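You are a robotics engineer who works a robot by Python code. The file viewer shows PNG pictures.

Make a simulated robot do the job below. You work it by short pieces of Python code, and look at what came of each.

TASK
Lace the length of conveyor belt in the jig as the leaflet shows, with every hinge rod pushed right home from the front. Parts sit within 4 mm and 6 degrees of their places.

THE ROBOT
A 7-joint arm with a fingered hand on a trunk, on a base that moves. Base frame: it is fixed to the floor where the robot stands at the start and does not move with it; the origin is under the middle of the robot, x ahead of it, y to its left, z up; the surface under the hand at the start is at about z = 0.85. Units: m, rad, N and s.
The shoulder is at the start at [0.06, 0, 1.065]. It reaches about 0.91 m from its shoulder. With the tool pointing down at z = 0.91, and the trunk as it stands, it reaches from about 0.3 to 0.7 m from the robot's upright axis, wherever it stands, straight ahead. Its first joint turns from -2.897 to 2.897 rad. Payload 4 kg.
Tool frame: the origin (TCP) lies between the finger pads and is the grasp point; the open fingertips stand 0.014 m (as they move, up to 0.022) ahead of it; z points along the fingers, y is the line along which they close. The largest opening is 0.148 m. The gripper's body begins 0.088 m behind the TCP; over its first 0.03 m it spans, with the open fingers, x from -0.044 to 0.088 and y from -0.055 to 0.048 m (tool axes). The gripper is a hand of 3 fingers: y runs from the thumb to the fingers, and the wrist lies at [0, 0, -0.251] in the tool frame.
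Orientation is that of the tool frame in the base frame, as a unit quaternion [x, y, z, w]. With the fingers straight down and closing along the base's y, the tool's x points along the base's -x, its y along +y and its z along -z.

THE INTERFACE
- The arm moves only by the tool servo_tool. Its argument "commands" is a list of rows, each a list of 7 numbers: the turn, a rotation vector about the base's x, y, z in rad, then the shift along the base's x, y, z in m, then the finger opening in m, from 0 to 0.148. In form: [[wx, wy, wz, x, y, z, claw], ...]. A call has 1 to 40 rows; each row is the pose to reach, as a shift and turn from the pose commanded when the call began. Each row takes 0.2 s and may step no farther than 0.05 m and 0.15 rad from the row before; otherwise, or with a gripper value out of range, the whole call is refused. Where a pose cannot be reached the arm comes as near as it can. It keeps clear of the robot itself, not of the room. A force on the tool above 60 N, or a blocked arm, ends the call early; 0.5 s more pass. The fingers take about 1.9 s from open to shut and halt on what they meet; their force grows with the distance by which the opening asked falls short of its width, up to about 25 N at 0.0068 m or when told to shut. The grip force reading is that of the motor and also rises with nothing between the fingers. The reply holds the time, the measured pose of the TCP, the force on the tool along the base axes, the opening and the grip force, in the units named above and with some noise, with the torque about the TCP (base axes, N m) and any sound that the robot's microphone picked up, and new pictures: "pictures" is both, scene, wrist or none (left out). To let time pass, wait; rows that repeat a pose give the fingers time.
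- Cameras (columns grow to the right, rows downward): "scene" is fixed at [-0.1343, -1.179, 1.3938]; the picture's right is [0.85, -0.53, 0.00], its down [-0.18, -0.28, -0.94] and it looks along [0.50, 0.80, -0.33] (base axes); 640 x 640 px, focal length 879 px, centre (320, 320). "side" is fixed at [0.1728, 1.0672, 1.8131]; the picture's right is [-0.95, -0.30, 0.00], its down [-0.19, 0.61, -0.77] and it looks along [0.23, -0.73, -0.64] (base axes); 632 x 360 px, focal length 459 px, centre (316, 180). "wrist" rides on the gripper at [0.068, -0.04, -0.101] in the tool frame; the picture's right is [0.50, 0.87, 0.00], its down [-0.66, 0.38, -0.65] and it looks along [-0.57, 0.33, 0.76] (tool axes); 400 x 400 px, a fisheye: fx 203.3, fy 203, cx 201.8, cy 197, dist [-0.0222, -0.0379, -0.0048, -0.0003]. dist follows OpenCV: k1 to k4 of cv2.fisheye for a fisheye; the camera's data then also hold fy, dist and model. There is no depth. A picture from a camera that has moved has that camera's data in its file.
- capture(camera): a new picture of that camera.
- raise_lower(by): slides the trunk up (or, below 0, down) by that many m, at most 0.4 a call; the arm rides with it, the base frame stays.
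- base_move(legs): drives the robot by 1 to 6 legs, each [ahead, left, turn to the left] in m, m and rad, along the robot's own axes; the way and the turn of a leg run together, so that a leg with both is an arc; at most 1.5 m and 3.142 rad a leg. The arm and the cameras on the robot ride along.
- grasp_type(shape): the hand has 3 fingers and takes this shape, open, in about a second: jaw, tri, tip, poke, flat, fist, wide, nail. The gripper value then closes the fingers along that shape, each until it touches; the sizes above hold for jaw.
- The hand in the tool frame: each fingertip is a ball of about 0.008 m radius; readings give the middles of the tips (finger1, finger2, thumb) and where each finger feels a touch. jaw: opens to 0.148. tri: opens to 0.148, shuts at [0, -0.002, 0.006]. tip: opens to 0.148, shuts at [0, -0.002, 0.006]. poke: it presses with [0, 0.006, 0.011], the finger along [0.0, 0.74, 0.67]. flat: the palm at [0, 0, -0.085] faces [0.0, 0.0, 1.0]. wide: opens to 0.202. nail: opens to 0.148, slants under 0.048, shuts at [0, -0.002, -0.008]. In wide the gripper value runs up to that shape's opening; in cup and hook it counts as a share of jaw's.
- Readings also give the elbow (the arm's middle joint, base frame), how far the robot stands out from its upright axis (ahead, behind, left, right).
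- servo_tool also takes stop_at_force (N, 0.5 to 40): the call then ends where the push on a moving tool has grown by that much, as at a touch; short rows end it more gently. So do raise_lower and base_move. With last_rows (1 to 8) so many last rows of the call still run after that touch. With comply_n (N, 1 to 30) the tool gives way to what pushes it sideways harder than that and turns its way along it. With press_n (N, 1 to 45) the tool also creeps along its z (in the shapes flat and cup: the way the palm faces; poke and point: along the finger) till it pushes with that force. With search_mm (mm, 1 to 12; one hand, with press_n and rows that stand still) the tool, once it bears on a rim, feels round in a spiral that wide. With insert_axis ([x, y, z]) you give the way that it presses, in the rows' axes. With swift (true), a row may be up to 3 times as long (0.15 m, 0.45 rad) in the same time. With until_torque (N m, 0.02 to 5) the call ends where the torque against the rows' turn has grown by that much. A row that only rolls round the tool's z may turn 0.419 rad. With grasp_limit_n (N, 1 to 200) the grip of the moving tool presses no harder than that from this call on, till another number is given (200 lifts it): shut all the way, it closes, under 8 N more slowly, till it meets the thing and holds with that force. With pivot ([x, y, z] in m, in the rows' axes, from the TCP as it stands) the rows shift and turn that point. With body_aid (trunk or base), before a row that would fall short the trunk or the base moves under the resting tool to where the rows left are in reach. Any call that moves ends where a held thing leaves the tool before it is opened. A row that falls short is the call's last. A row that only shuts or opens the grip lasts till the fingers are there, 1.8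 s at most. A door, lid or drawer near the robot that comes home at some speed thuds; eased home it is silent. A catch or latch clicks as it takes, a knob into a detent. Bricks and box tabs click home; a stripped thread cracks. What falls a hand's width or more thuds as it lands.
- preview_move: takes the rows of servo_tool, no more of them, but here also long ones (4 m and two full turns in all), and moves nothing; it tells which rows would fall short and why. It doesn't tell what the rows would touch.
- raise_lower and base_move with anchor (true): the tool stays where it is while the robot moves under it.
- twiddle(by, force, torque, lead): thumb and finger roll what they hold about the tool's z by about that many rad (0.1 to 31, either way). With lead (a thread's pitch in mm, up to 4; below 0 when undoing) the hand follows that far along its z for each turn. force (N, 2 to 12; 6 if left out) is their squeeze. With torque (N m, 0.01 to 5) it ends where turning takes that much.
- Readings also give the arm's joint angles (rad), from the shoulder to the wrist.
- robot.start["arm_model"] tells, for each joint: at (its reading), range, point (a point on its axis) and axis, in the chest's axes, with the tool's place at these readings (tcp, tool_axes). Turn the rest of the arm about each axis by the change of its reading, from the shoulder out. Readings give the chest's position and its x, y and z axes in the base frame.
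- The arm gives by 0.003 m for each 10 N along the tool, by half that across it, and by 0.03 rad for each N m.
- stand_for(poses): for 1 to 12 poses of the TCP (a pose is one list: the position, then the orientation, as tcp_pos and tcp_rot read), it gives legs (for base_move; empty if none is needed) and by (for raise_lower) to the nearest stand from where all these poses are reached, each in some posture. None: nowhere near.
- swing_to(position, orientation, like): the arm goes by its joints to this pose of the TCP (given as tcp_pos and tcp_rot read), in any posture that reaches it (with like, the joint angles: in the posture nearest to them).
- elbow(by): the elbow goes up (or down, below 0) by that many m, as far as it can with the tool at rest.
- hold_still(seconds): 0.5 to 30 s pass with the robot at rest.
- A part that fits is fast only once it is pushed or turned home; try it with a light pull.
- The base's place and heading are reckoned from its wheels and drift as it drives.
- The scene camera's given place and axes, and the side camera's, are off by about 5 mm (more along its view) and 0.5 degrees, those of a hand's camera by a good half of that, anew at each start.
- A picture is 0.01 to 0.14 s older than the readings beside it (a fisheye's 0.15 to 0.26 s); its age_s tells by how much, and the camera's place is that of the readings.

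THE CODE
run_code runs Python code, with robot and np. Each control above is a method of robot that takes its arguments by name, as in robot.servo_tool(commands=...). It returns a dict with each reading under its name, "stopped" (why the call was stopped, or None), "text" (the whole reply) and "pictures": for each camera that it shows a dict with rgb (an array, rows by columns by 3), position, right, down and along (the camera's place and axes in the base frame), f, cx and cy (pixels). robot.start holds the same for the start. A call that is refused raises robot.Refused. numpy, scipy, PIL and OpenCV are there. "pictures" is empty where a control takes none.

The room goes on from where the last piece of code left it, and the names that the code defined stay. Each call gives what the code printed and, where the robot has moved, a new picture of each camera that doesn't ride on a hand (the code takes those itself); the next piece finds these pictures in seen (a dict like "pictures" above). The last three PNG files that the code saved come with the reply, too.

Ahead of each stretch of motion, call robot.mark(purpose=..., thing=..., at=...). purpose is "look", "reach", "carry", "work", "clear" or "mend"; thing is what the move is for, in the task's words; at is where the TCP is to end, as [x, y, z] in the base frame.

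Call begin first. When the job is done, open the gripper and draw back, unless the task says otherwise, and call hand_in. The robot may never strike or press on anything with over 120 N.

Request:
begin()

```text
The code runs in /workdir/runs/start0.
time_s: 0.0
tcp_pos: [0.3918, 0.02, 1.1069]
tcp_rot: [0.0, 1.0, 0.001, 0.0]
contact_force: [-0.1, 0.1, 0.1]
ft_torque: [0.01, -0.01, -0.01]
gripper_width: 0.1479
grasp_force: 0.0
shape: jaw
fingertips: [[0.0704, 0.0408, 0.0054], [-0.0708, 0.0404, 0.0059], [-0.0005, -0.0816, 0.0058]]
joint angles: [-0.564, -0.089, -0.468, 1.904, -0.042, 1.318, -1.463]
elbow: [0.0678, -0.0131, 1.4042]
trunk travel left (down, up): [-0.5, 0.09]
robot x, y, heading: [-0.0035, 0.0027, -0.002]
stands out: [0.474, 0.285, 0.323, 0.261]
chest position: [-0.0009, 0.0, 1.0639]
chest axes: [[1.0, 0.0, 0.0], [0.0, 1.0, -0.0001], [0.0, 0.0001, 1.0]]
at 0 s; pictures: scene, side
```

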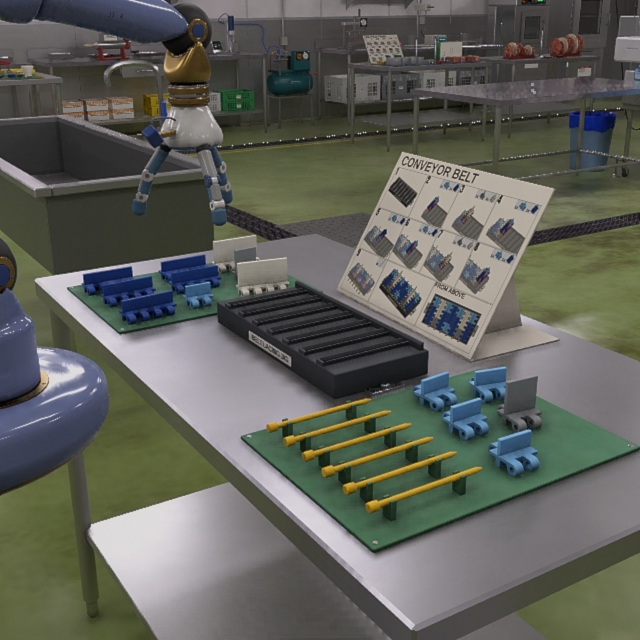

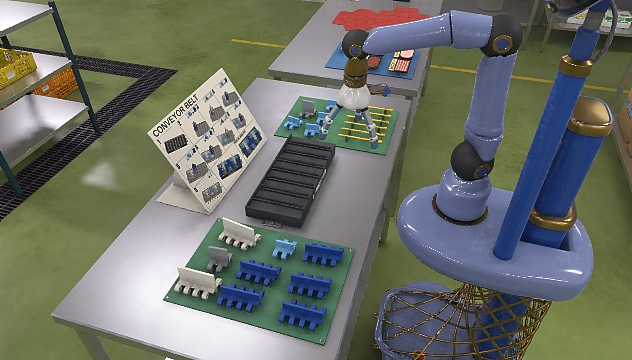

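```python
import cv2, json
from PIL import Image
print({k:(v if k!='pictures' else list(v.keys())) for k,v in robot.start.items()})
S={}
for c in ['scene','side','wrist']:
    r=robot.capture(camera=c)
    p=r['pictures'][c]; S[c]=p
    print(c,{k:v for k,v in p.items() if k!='rgb'})
def save(a,name,scale=1):
    if scale!=1: a=cv2.resize(a,None,fx=scale,fy=scale,interpolation=cv2.INTER_CUBIC)
    Image.fromarray(a).save(name)
save(S['wrist']['rgb'],'w.png',2.5)
save(S['scene']['rgb'][140:380,320:570],'leaf.png',5)
save(S['side']['rgb'][60:350,140:420],'side.png',4)
```

```text
{'stopped': None, 'text': 'time_s: 0.0\ntcp_pos: [0.3918, 0.02, 1.1069]\ntcp_rot: [0.0, 1.0, 0.001, 0.0]\ncontact_force: [-0.1, 0.1, 0.1]\nft_torque: [0.01, -0.01, -0.01]\ngripper_width: 0.1479\ngrasp_force: 0.0\nshape: jaw\nfingertips: [[0.0704, 0.0408, 0.0054], [-0.0708, 0.0404, 0.0059], [-0.0005, -0.0816, 0.0058]]\njoint angles: [-0.564, -0.089, -0.468, 1.904, -0.042, 1.318, -1.463]\nelbow: [0.0678, -0.0131, 1.4042]\ntrunk travel left (down, up): [-0.5, 0.09]\nrobot x, y, heading: [-0.0035, 0.0027, -0.002]\nstands out: [0.474, 0.285, 0.323, 0.261]\nchest position: [-0.0009, 0.0, 1.0639]\nchest axes: [[1.0, 0.0, 0.0], [0.0, 1.0, -0.0001], [0.0, 0.0001, 1.0]]', 'time_s': 0.0, 'tcp_pos': [0.3918, 0.02, 1.1069], 'tcp_rot': [0.0, 1.0, 0.001, 0.0], 'contact_force': [-0.1, 0.1, 0.1], 'ft_torque': [0.01, -0.01, -0.01], 'gripper_width': 0.1479, 'grasp_force': 0.0, 'shape': 'jaw', 'fingertips': [[0.0704, 0.0408, 0.0054], [-0.0708, 0.0404, 0.0059], [-0.0005, -0.0816, 0.0058]], 'joint angles': [-0.564, -0.089, -0.468, 1.904, -0.042, 1.318, -1.463], 'elbow': [0.0678, -0.0131, 1.4042], 'trunk travel left (down, up)': [-0.5, 0.09], 'robot x, y, heading': [-0.0035, 0.0027, -0.002], 'stands out': [0.474, 0.285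, 0.323, 0.261], 'chest position': [-0.0009, 0.0, 1.0639], 'chest axes': [[1.0, 0.0, 0.0], [0.0, 1.0, -0.0001], [0.0, 0.0001, 1.0]], 'pictures': ['scene', 'wrist', 'side'], 'arm_model': {'at': [-0.56322, -0.08954, -0.46722, 1.90398, -0.04171, 1.31772, -1.46259], 'range': [[-2.86234, 2.86234], [-1.46608, 2.05949], [-2.56563, 2.56563], [0.03491, 2.56563], [-2.86234, 2.86234], [-2.00713, 2.00713], [-3.00197, 3.00197]], 'point': [[0.06, -0.0001, -0.1617], [0.06, -0.0001, 0.0002], [0.0524, -0.0049, 0.1008], [0.0708, -0.0127, 0.3384], [0.1796, -0.0025, 0.3478], [0.3913, 0.0205, 0.2927], [0.3913, 0.0205, 0.2227]], 'axis': [[0.0, 0.0001, -1.0], [-0.5339, 0.8456, 0.0001], [-0.0757, -0.0478, 0.996], [-0.0974, 0.9944, 0.0404], [0.9625, 0.1044, -0.2503], [-0.1079, 0.9942, -0.0001], [0.0001, -0.0001, -1.0]], 'slides': [False, False, False, False, False, False, False], 'tcp': [0.3913, 0.0205, 0.0421], 'tool_axes': [[-1.0, 0.0001, -0.0001], [0.0001, 1.0, -0.0001], [0.0001, -0.0001, -1.0]]}}
scene {'position': array([-0.1343, -1.179 ,  1.3938]), 'right': array([ 0.8507, -0.5256,  0.    ]), 'down': array([-0.176 , -0.2848, -0.9423]), 'along': array([ 0.4953,  0.8016, -0.3348]), 'f': 879.2, 'cx': 320.0, 'cy': 320.0, 'age_s': 0.052}
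side {'position': array([0.1728, 1.0672, 1.8131]), 'right': array([-0.9544, -0.2984,  0.    ]), 'down': array([-0.1907,  0.6099, -0.7692]), 'along': array([ 0.2296, -0.7342, -0.639 ]), 'f': 458.7, 'cx': 316.0, 'cy': 180.0, 'age_s': 0.094}
wrist {'position': array([ 0.3235, -0.018 ,  1.2088]), 'right': array([-5.002e-01,  8.659e-01,  4.000e-04]), 'down': array([0.6555, 0.3784, 0.6536]), 'along': array([ 0.5658,  0.3272, -0.7569]), 'f': 203.3, 'cx': 201.8, 'cy': 197.0, 'fy': 203.0, 'dist': array([-0.0222, -0.0379, -0.0048, -0.0003]), 'model': 'fisheye', 'age_s': 0.223}
at 0 s; pictures: w.png, leaf.png, side.png
```

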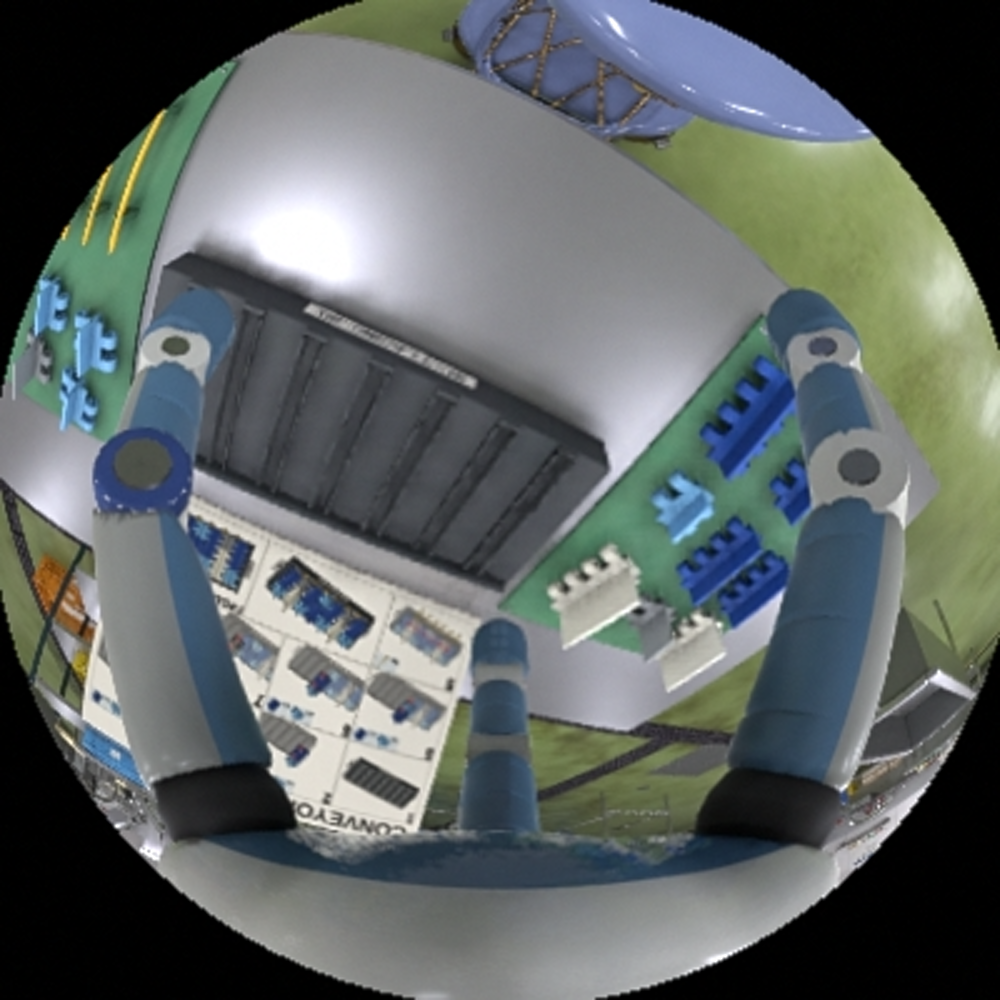

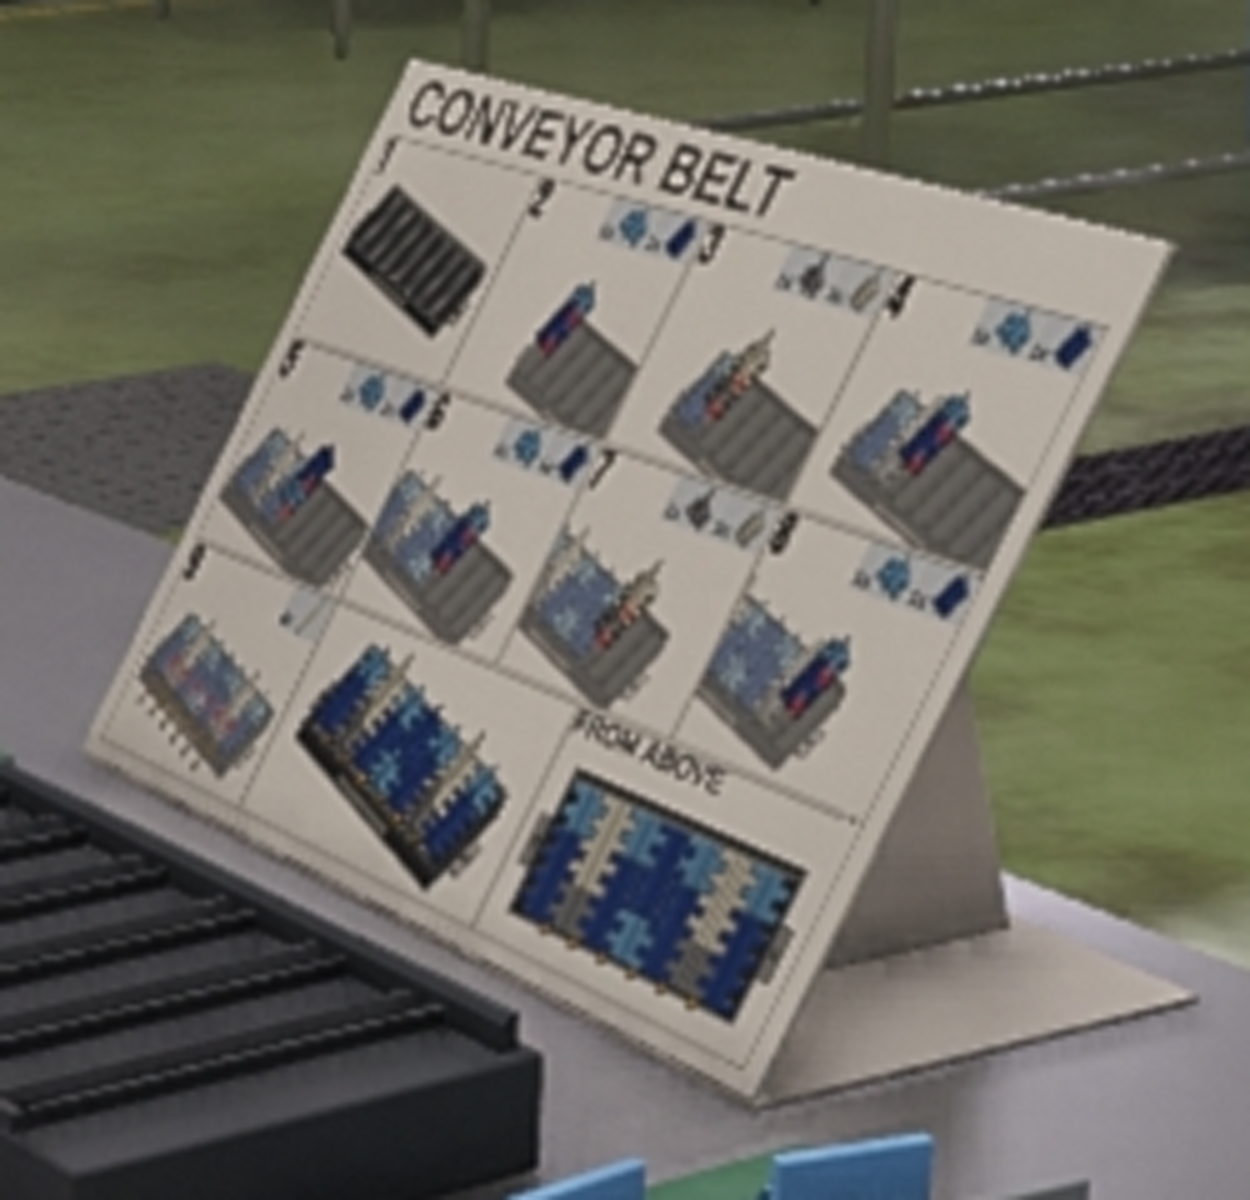

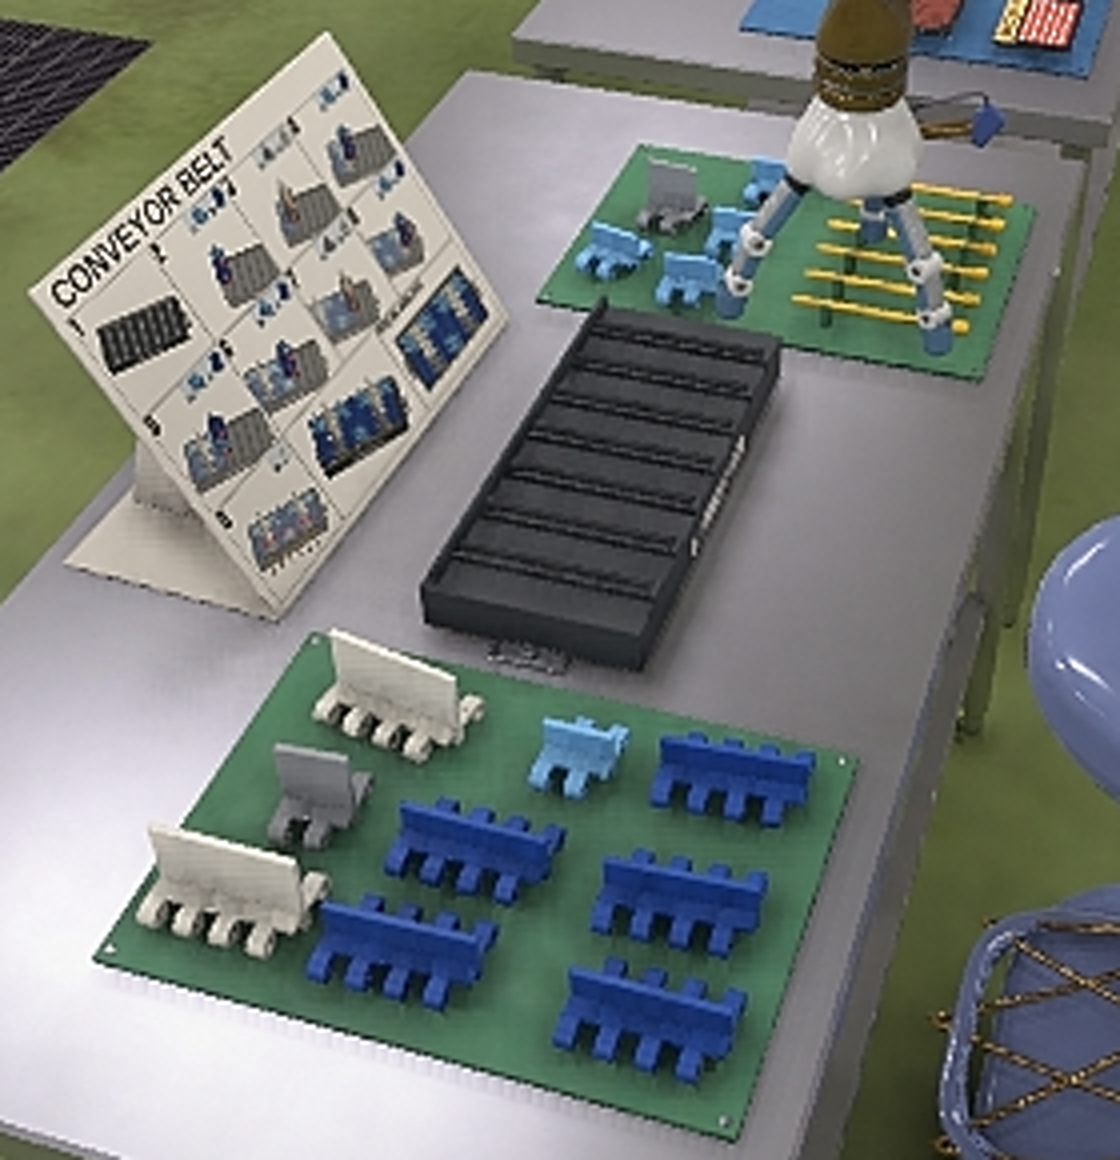

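```python
def avg(c,n=8):
    acc=None
    for i in range(n):
        p=robot.capture(camera=c)['pictures'][c]
        acc=p['rgb'].astype(np.float32) if acc is None else acc+p['rgb']
    p=dict(p); p['rgb']=np.clip(acc/n+0.5,0,255).astype(np.uint8); p['f32']=acc/n
    return p
for c in S: S[c]=avg(c,12)
S0=dict(S)
src=np.float32([[320+412/5,140+60/5],[320+1175/5,140+245/5],[320+757/5,140+1103/5],[320+83/5,140+748/5]])
W,H=1600,1200
M=cv2.getPerspectiveTransform(src,np.float32([[0,0],[W,0],[W,H],[0,H]]))
L=cv2.warpPerspective(S['scene']['rgb'],M,(W,H),flags=cv2.INTER_LANCZOS4)
save(L,'leaf.png')
save(S['scene']['rgb'][340:560,230:640],'r.png',4)
save(S['scene']['rgb'][220:410,50:440],'l.png',4)
```

```text
at 0 s; pictures: leaf.png, r.png, l.png
```

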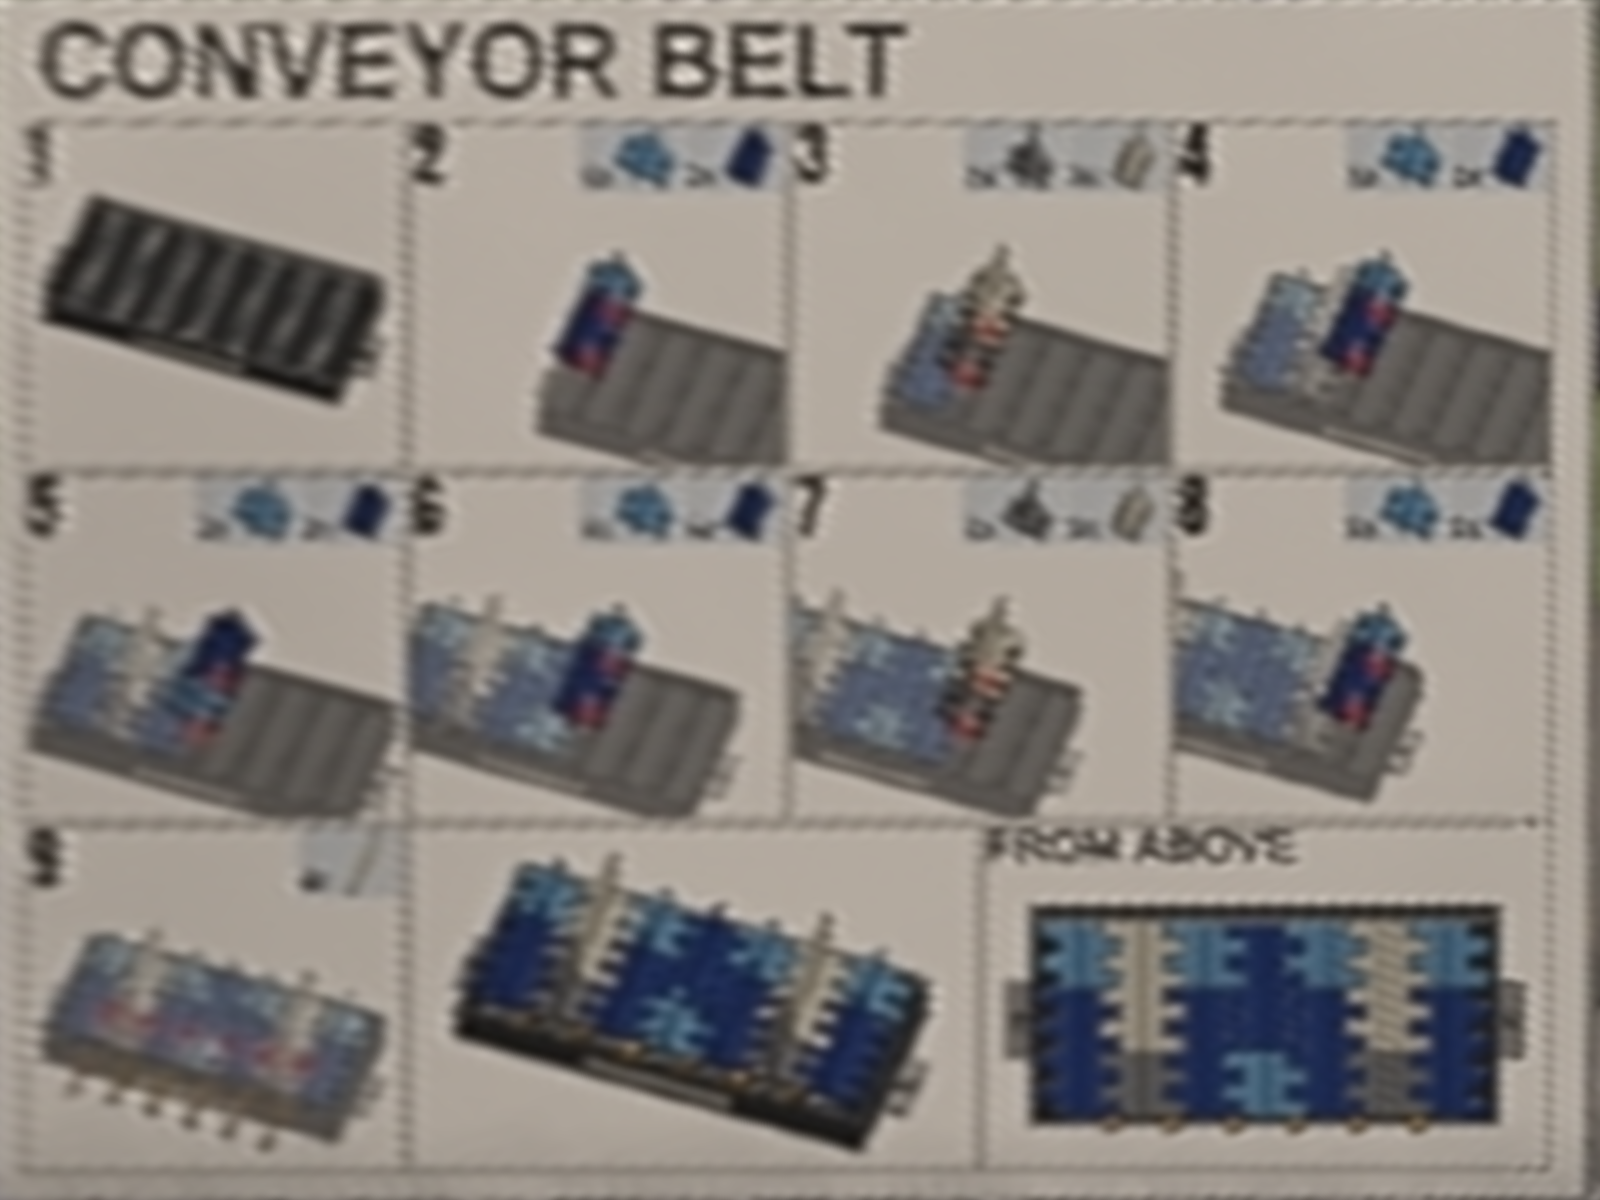

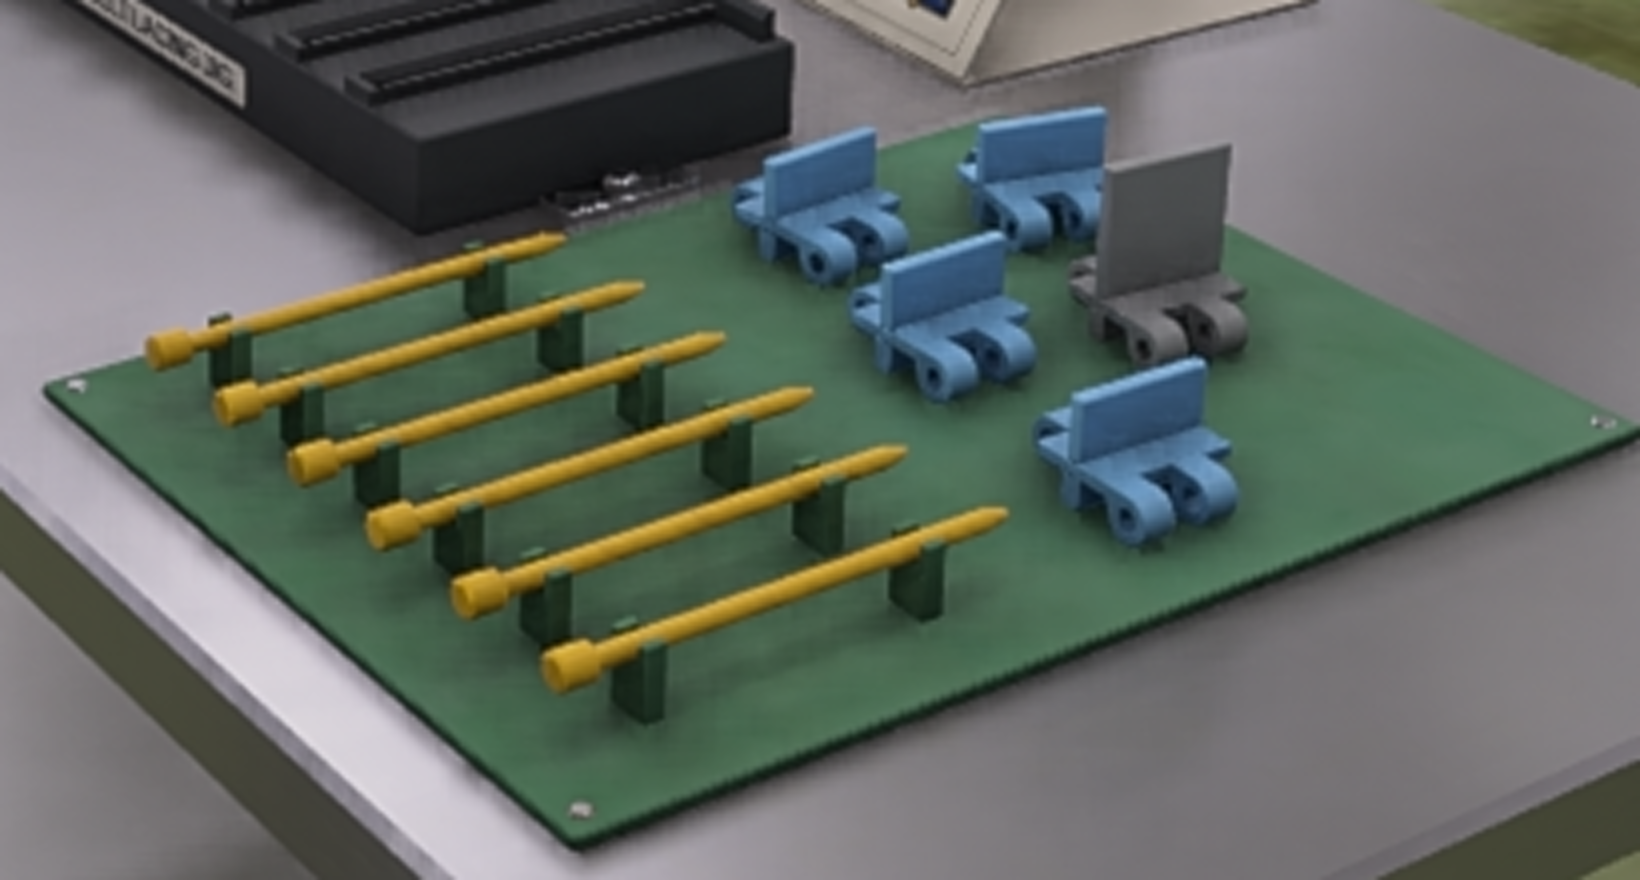

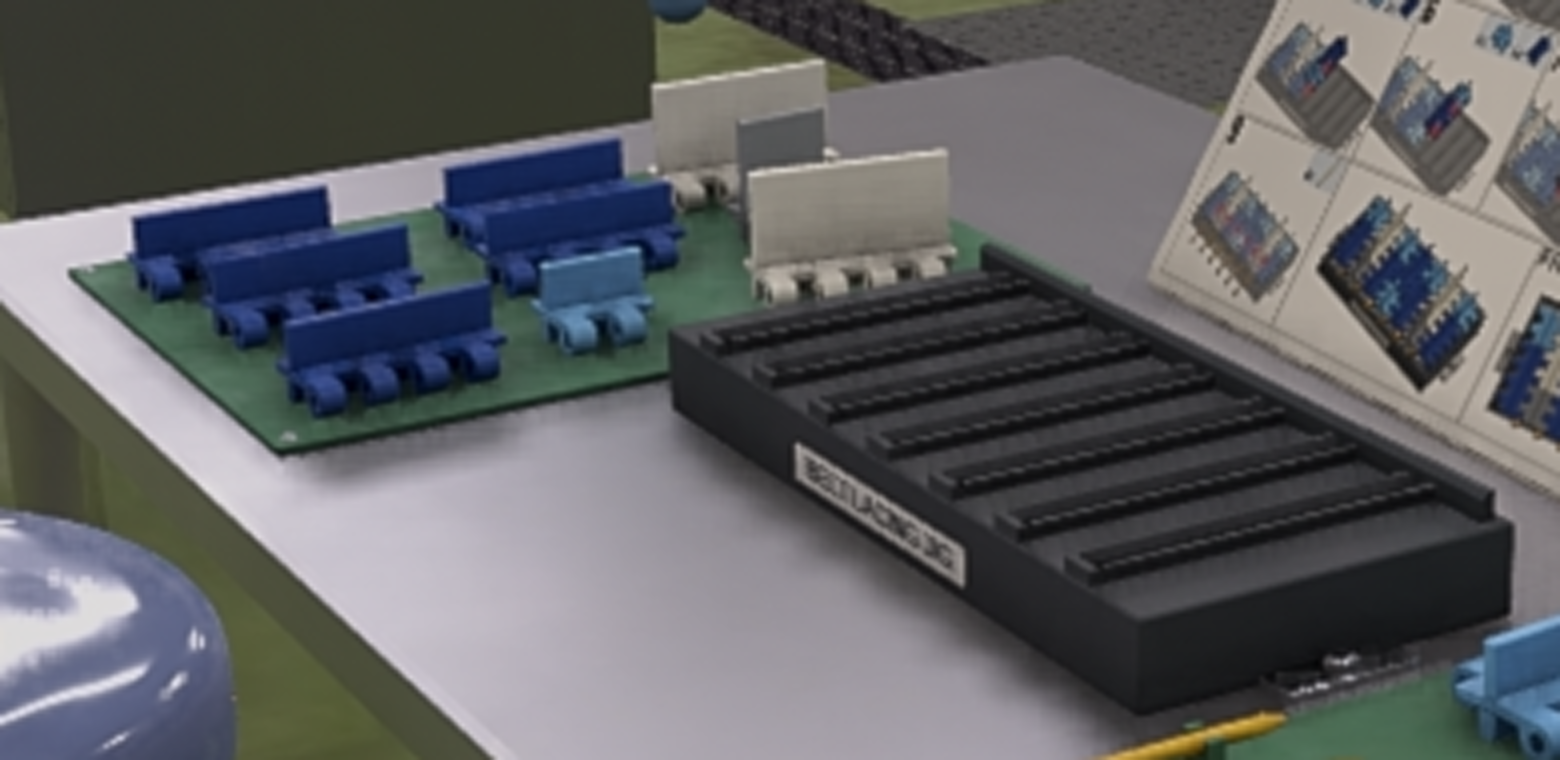

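```python
from scipy.spatial.transform import Rotation as Rot
from scipy.optimize import least_squares
np.set_printoptions(precision=4,suppress=True,linewidth=160)
def camR(p):
    R=np.array([p['right'],p['down'],p['along']],float)
    u,s,vt=np.linalg.svd(R); return u@vt
def proj(p,X):
    X=np.asarray(X,float); sh=X.shape[:-1]
    Y=(X.reshape(-1,3)-p['position'])@camR(p).T
    if p.get('model')=='fisheye':
        r=np.hypot(Y[:,0],Y[:,1])+1e-12; th=np.arctan2(r,Y[:,2]); k=p['dist']
        td=th*(1+k[0]*th**2+k[1]*th**4+k[2]*th**6+k[3]*th**8)
        uv=np.stack([p['f']*td*Y[:,0]/r+p['cx'],p['fy']*td*Y[:,1]/r+p['cy']],1)
    else:
        uv=np.stack([p['f']*Y[:,0]/Y[:,2]+p['cx'],p['f']*Y[:,1]/Y[:,2]+p['cy']],1)
    return uv.reshape(sh+(2,))
def ray(p,uv):
    uv=np.asarray(uv,float); sh=uv.shape[:-1]; uv=uv.reshape(-1,2)
    if p.get('model')=='fisheye':
        a=(uv[:,0]-p['cx'])/p['f']; b=(uv[:,1]-p['cy'])/p['fy']; td=np.hypot(a,b)+1e-12; k=p['dist']; th=td.copy()
        for i in range(20):
            f=th*(1+k[0]*th**2+k[1]*th**4+k[2]*th**6+k[3]*th**8)-td
            df=1+3*k[0]*th**2+5*k[1]*th**4+7*k[2]*th**6+9*k[3]*th**8
            th=th-f/df
        d=np.stack([np.sin(th)*a/td,np.sin(th)*b/td,np.cos(th)],1)
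    else:
        d=np.stack([(uv[:,0]-p['cx'])/p['f'],(uv[:,1]-p['cy'])/p['f'],np.ones(len(uv))],1)
        d/=np.linalg.norm(d,axis=1)[:,None]
    return (d@camR(p)).reshape(sh+(3,))
def onz(p,uv,z):
    d=ray(p,uv); t=(z-p['position'][2])/d[...,2]
    return p['position']+d*t[...,None]
def tri(obs):
    A=np.zeros((3,3));b=np.zeros(3)
    for p,uv in obs:
        d=ray(p,uv);P=np.eye(3)-np.outer(d,d);A+=P;b+=P@p['position']
    X=np.linalg.solve(A,b)
    return X,[np.round(proj(p,X)-uv,1) for p,uv in obs]
def ortho(p,z,x0,x1,y0,y1,res=0.0005,grid=0.05):
    xs=np.arange(x1,x0,-res);ys=np.arange(y1,y0,-res)
    Xg,Yg=np.meshgrid(xs,ys,indexing='ij')
    uv=proj(p,np.stack([Xg,Yg,np.full_like(Xg,z)],-1)).astype(np.float32)
    im=cv2.remap(p['rgb'],uv[...,0],uv[...,1],cv2.INTER_CUBIC)
    if grid:
        for x in np.arange(np.ceil(x0/grid)*grid,x1,grid):
            r=int(round((x1-x)/res)); cv2.line(im,(0,r),(12,r),(255,0,0),1); cv2.putText(im,'%.2f'%x,(14,r+4),0,0.45,(255,0,0),1)
        for y in np.arange(np.ceil(y0/grid)*grid,y1,grid):
            c=int(round((y1-y)/res)); cv2.line(im,(c,0),(c,12),(255,0,0),1); cv2.putText(im,'%.2f'%y,(c-16,26),0,0.45,(255,0,0),1)
    return im
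def crop(p,x0,y0,x1,y1,s,gamma=1,ticks=True,pts=None,lines=None):
    a=p['f32'] if 'f32' in p else p['rgb'].astype(np.float32)
    a=255*(a/255)**gamma
    # pixel centre (x0,y0) -> output (0,0)
    M=np.float32([[s,0,-s*x0],[0,s,-s*y0]])
    im=np.clip(cv2.warpAffine(a.astype(np.float32),M,(int((x1-x0)*s),int((y1-y0)*s)),flags=cv2.INTER_CUBIC),0,255).astype(np.uint8)
    if lines is not None:
        for L_,col in lines:
            q=((np.asarray(L_)-[x0,y0])*s*16).astype(np.int32)
            cv2.polylines(im,[q],False,col,1,cv2.LINE_AA,4)
    if pts is not None:
        for q in np.asarray(pts).reshape(-1,2):
            cv2.drawMarker(im,(int(round((q[0]-x0)*s)),int(round((q[1]-y0)*s))),(255,0,0),cv2.MARKER_CROSS,9,1)
    return im
save(ortho(S['scene'],0.85,0.25,0.85,-0.6,0.6,0.00075),'a.png')
save(ortho(S['side'],0.85,0.25,0.85,-0.6,0.6,0.00075),'b.png')
save(ortho(S['wrist'],0.85,0.25,0.85,-0.6,0.6,0.00075),'c.png')
```

```text
at 0 s; pictures: a.png, b.png, c.png
```

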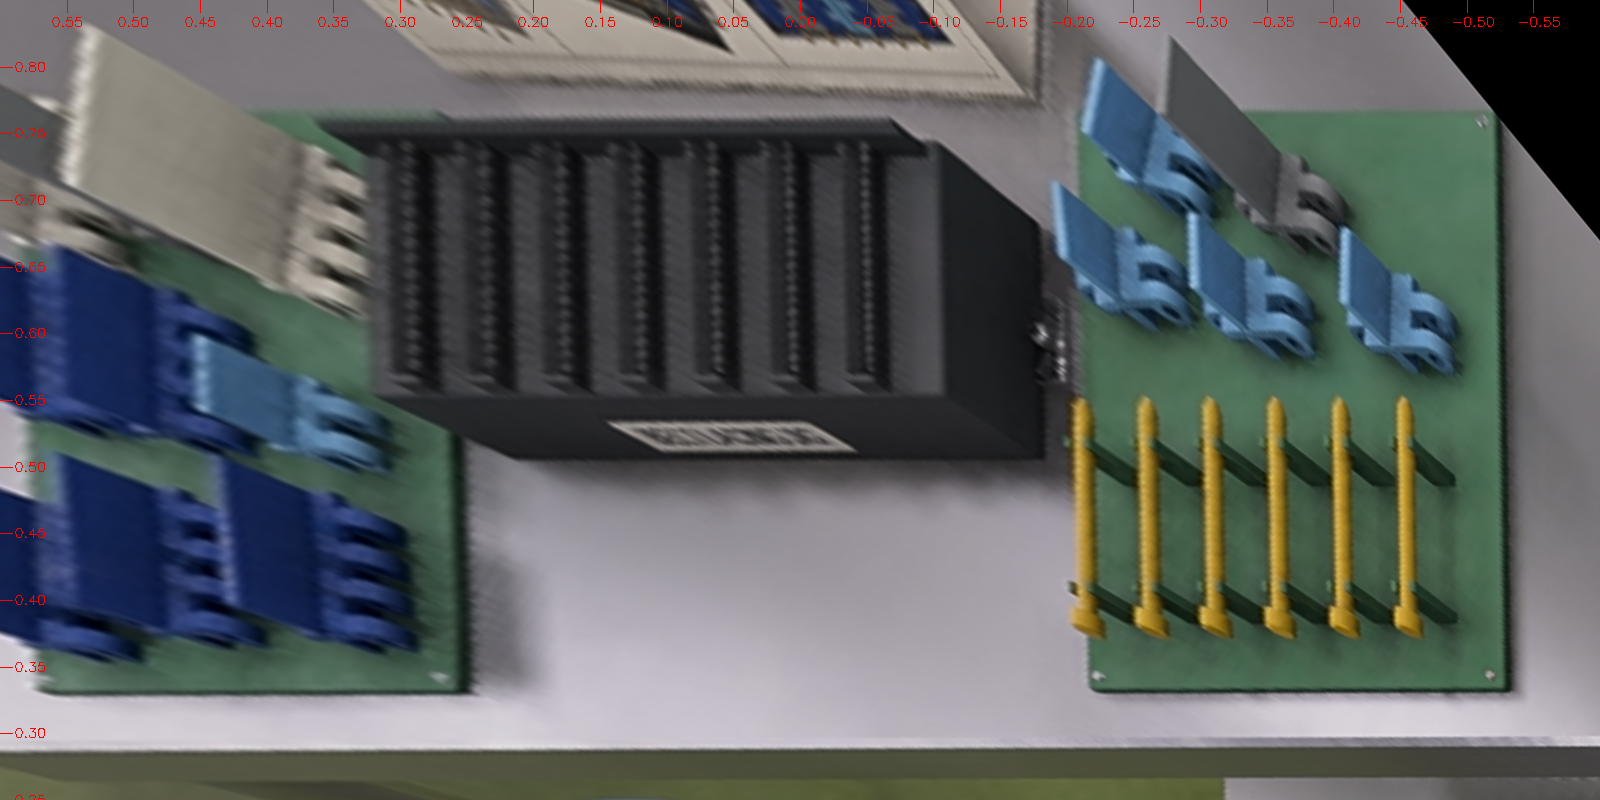

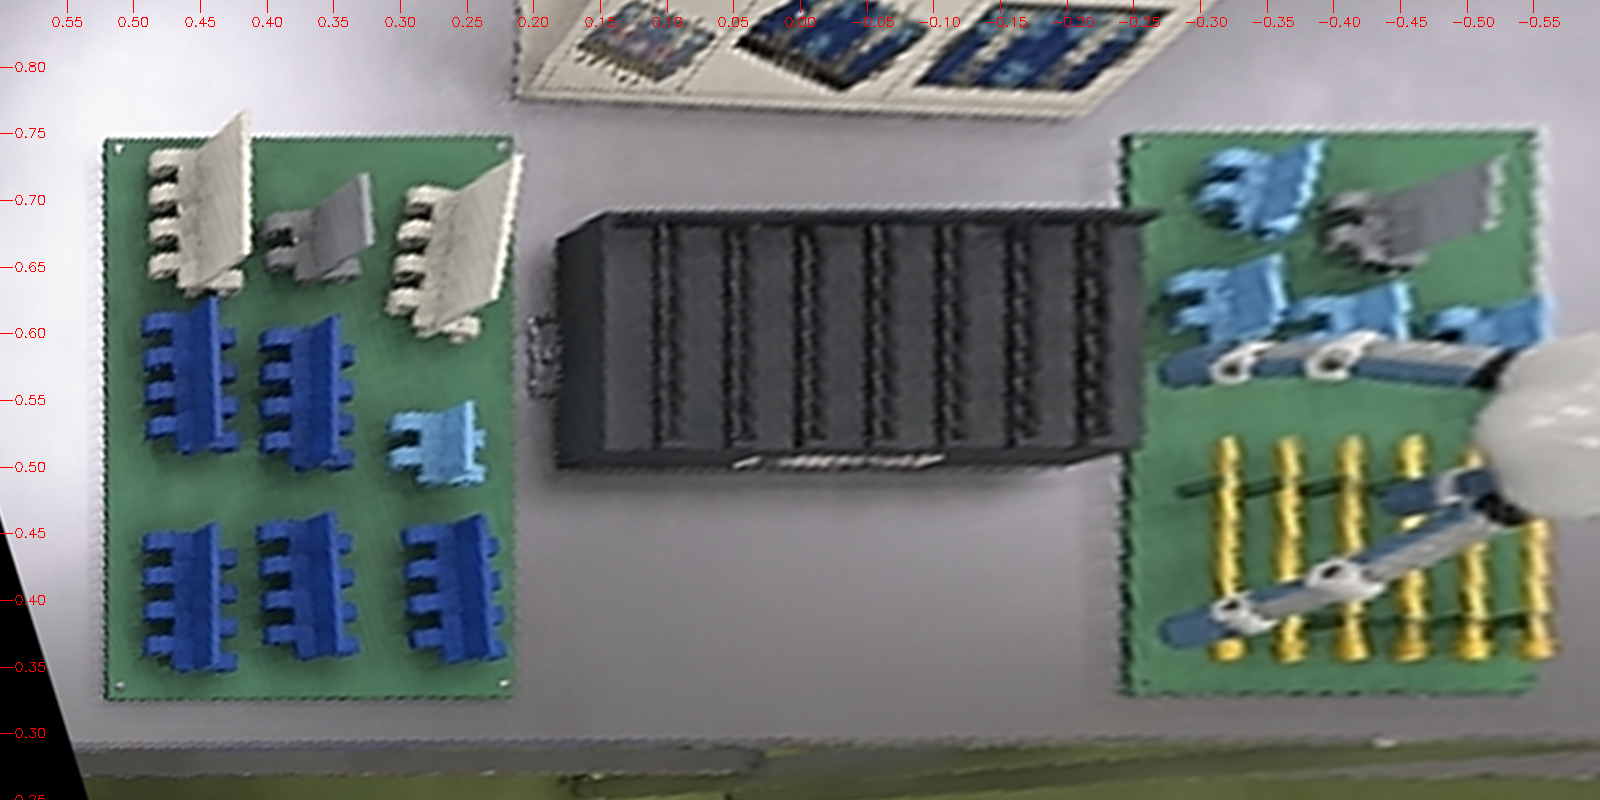

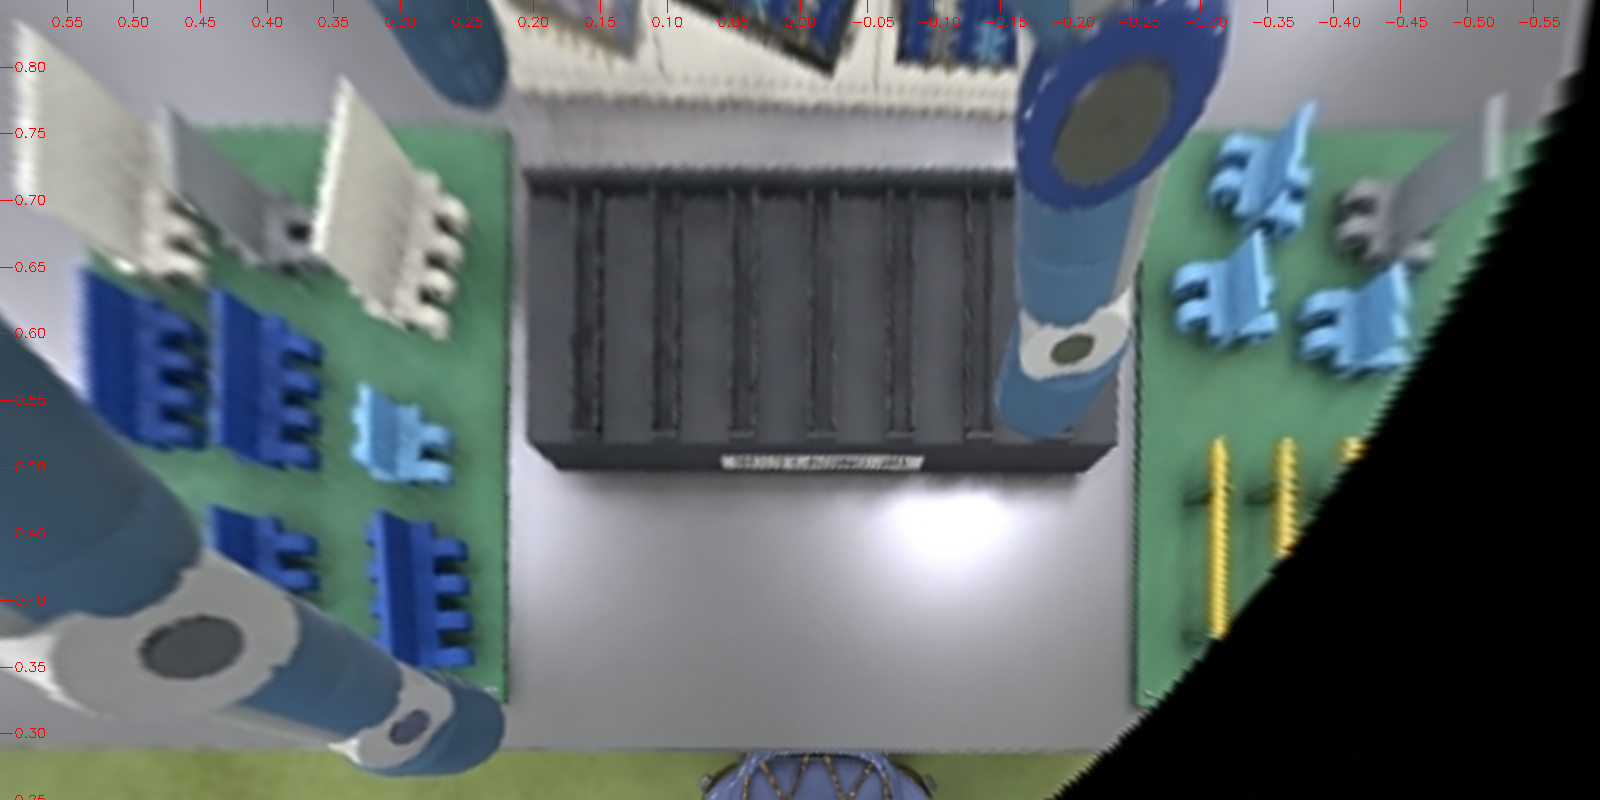

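```python
def gcrop(p,x0,y0,x1,y1,s,gamma=1,step=10,**k):
    im=crop(p,x0,y0,x1,y1,s,gamma,**k)
    for x in range(int(np.ceil(x0/step)*step),int(x1),step):
        c=int((x-x0)*s); cv2.line(im,(c,0),(c,8),(255,255,0),1); cv2.putText(im,str(x),(c-12,20),0,0.4,(255,255,0),1)
    for y in range(int(np.ceil(y0/step)*step),int(y1),step):
        r=int((y-y0)*s); cv2.line(im,(0,r),(8,r),(255,255,0),1); cv2.putText(im,str(y),(10,r+4),0,0.4,(255,255,0),1)
    return im
save(gcrop(S['scene'],400,355,560,485,10,0.8),'a.png')
save(gcrop(S['scene'],210,270,440,410,7,0.5),'b.png')
save(gcrop(S['side'],155,200,365,355,8,0.8),'c.png')
```

```text
at 0 s; pictures: a.png, b.png, c.png
```

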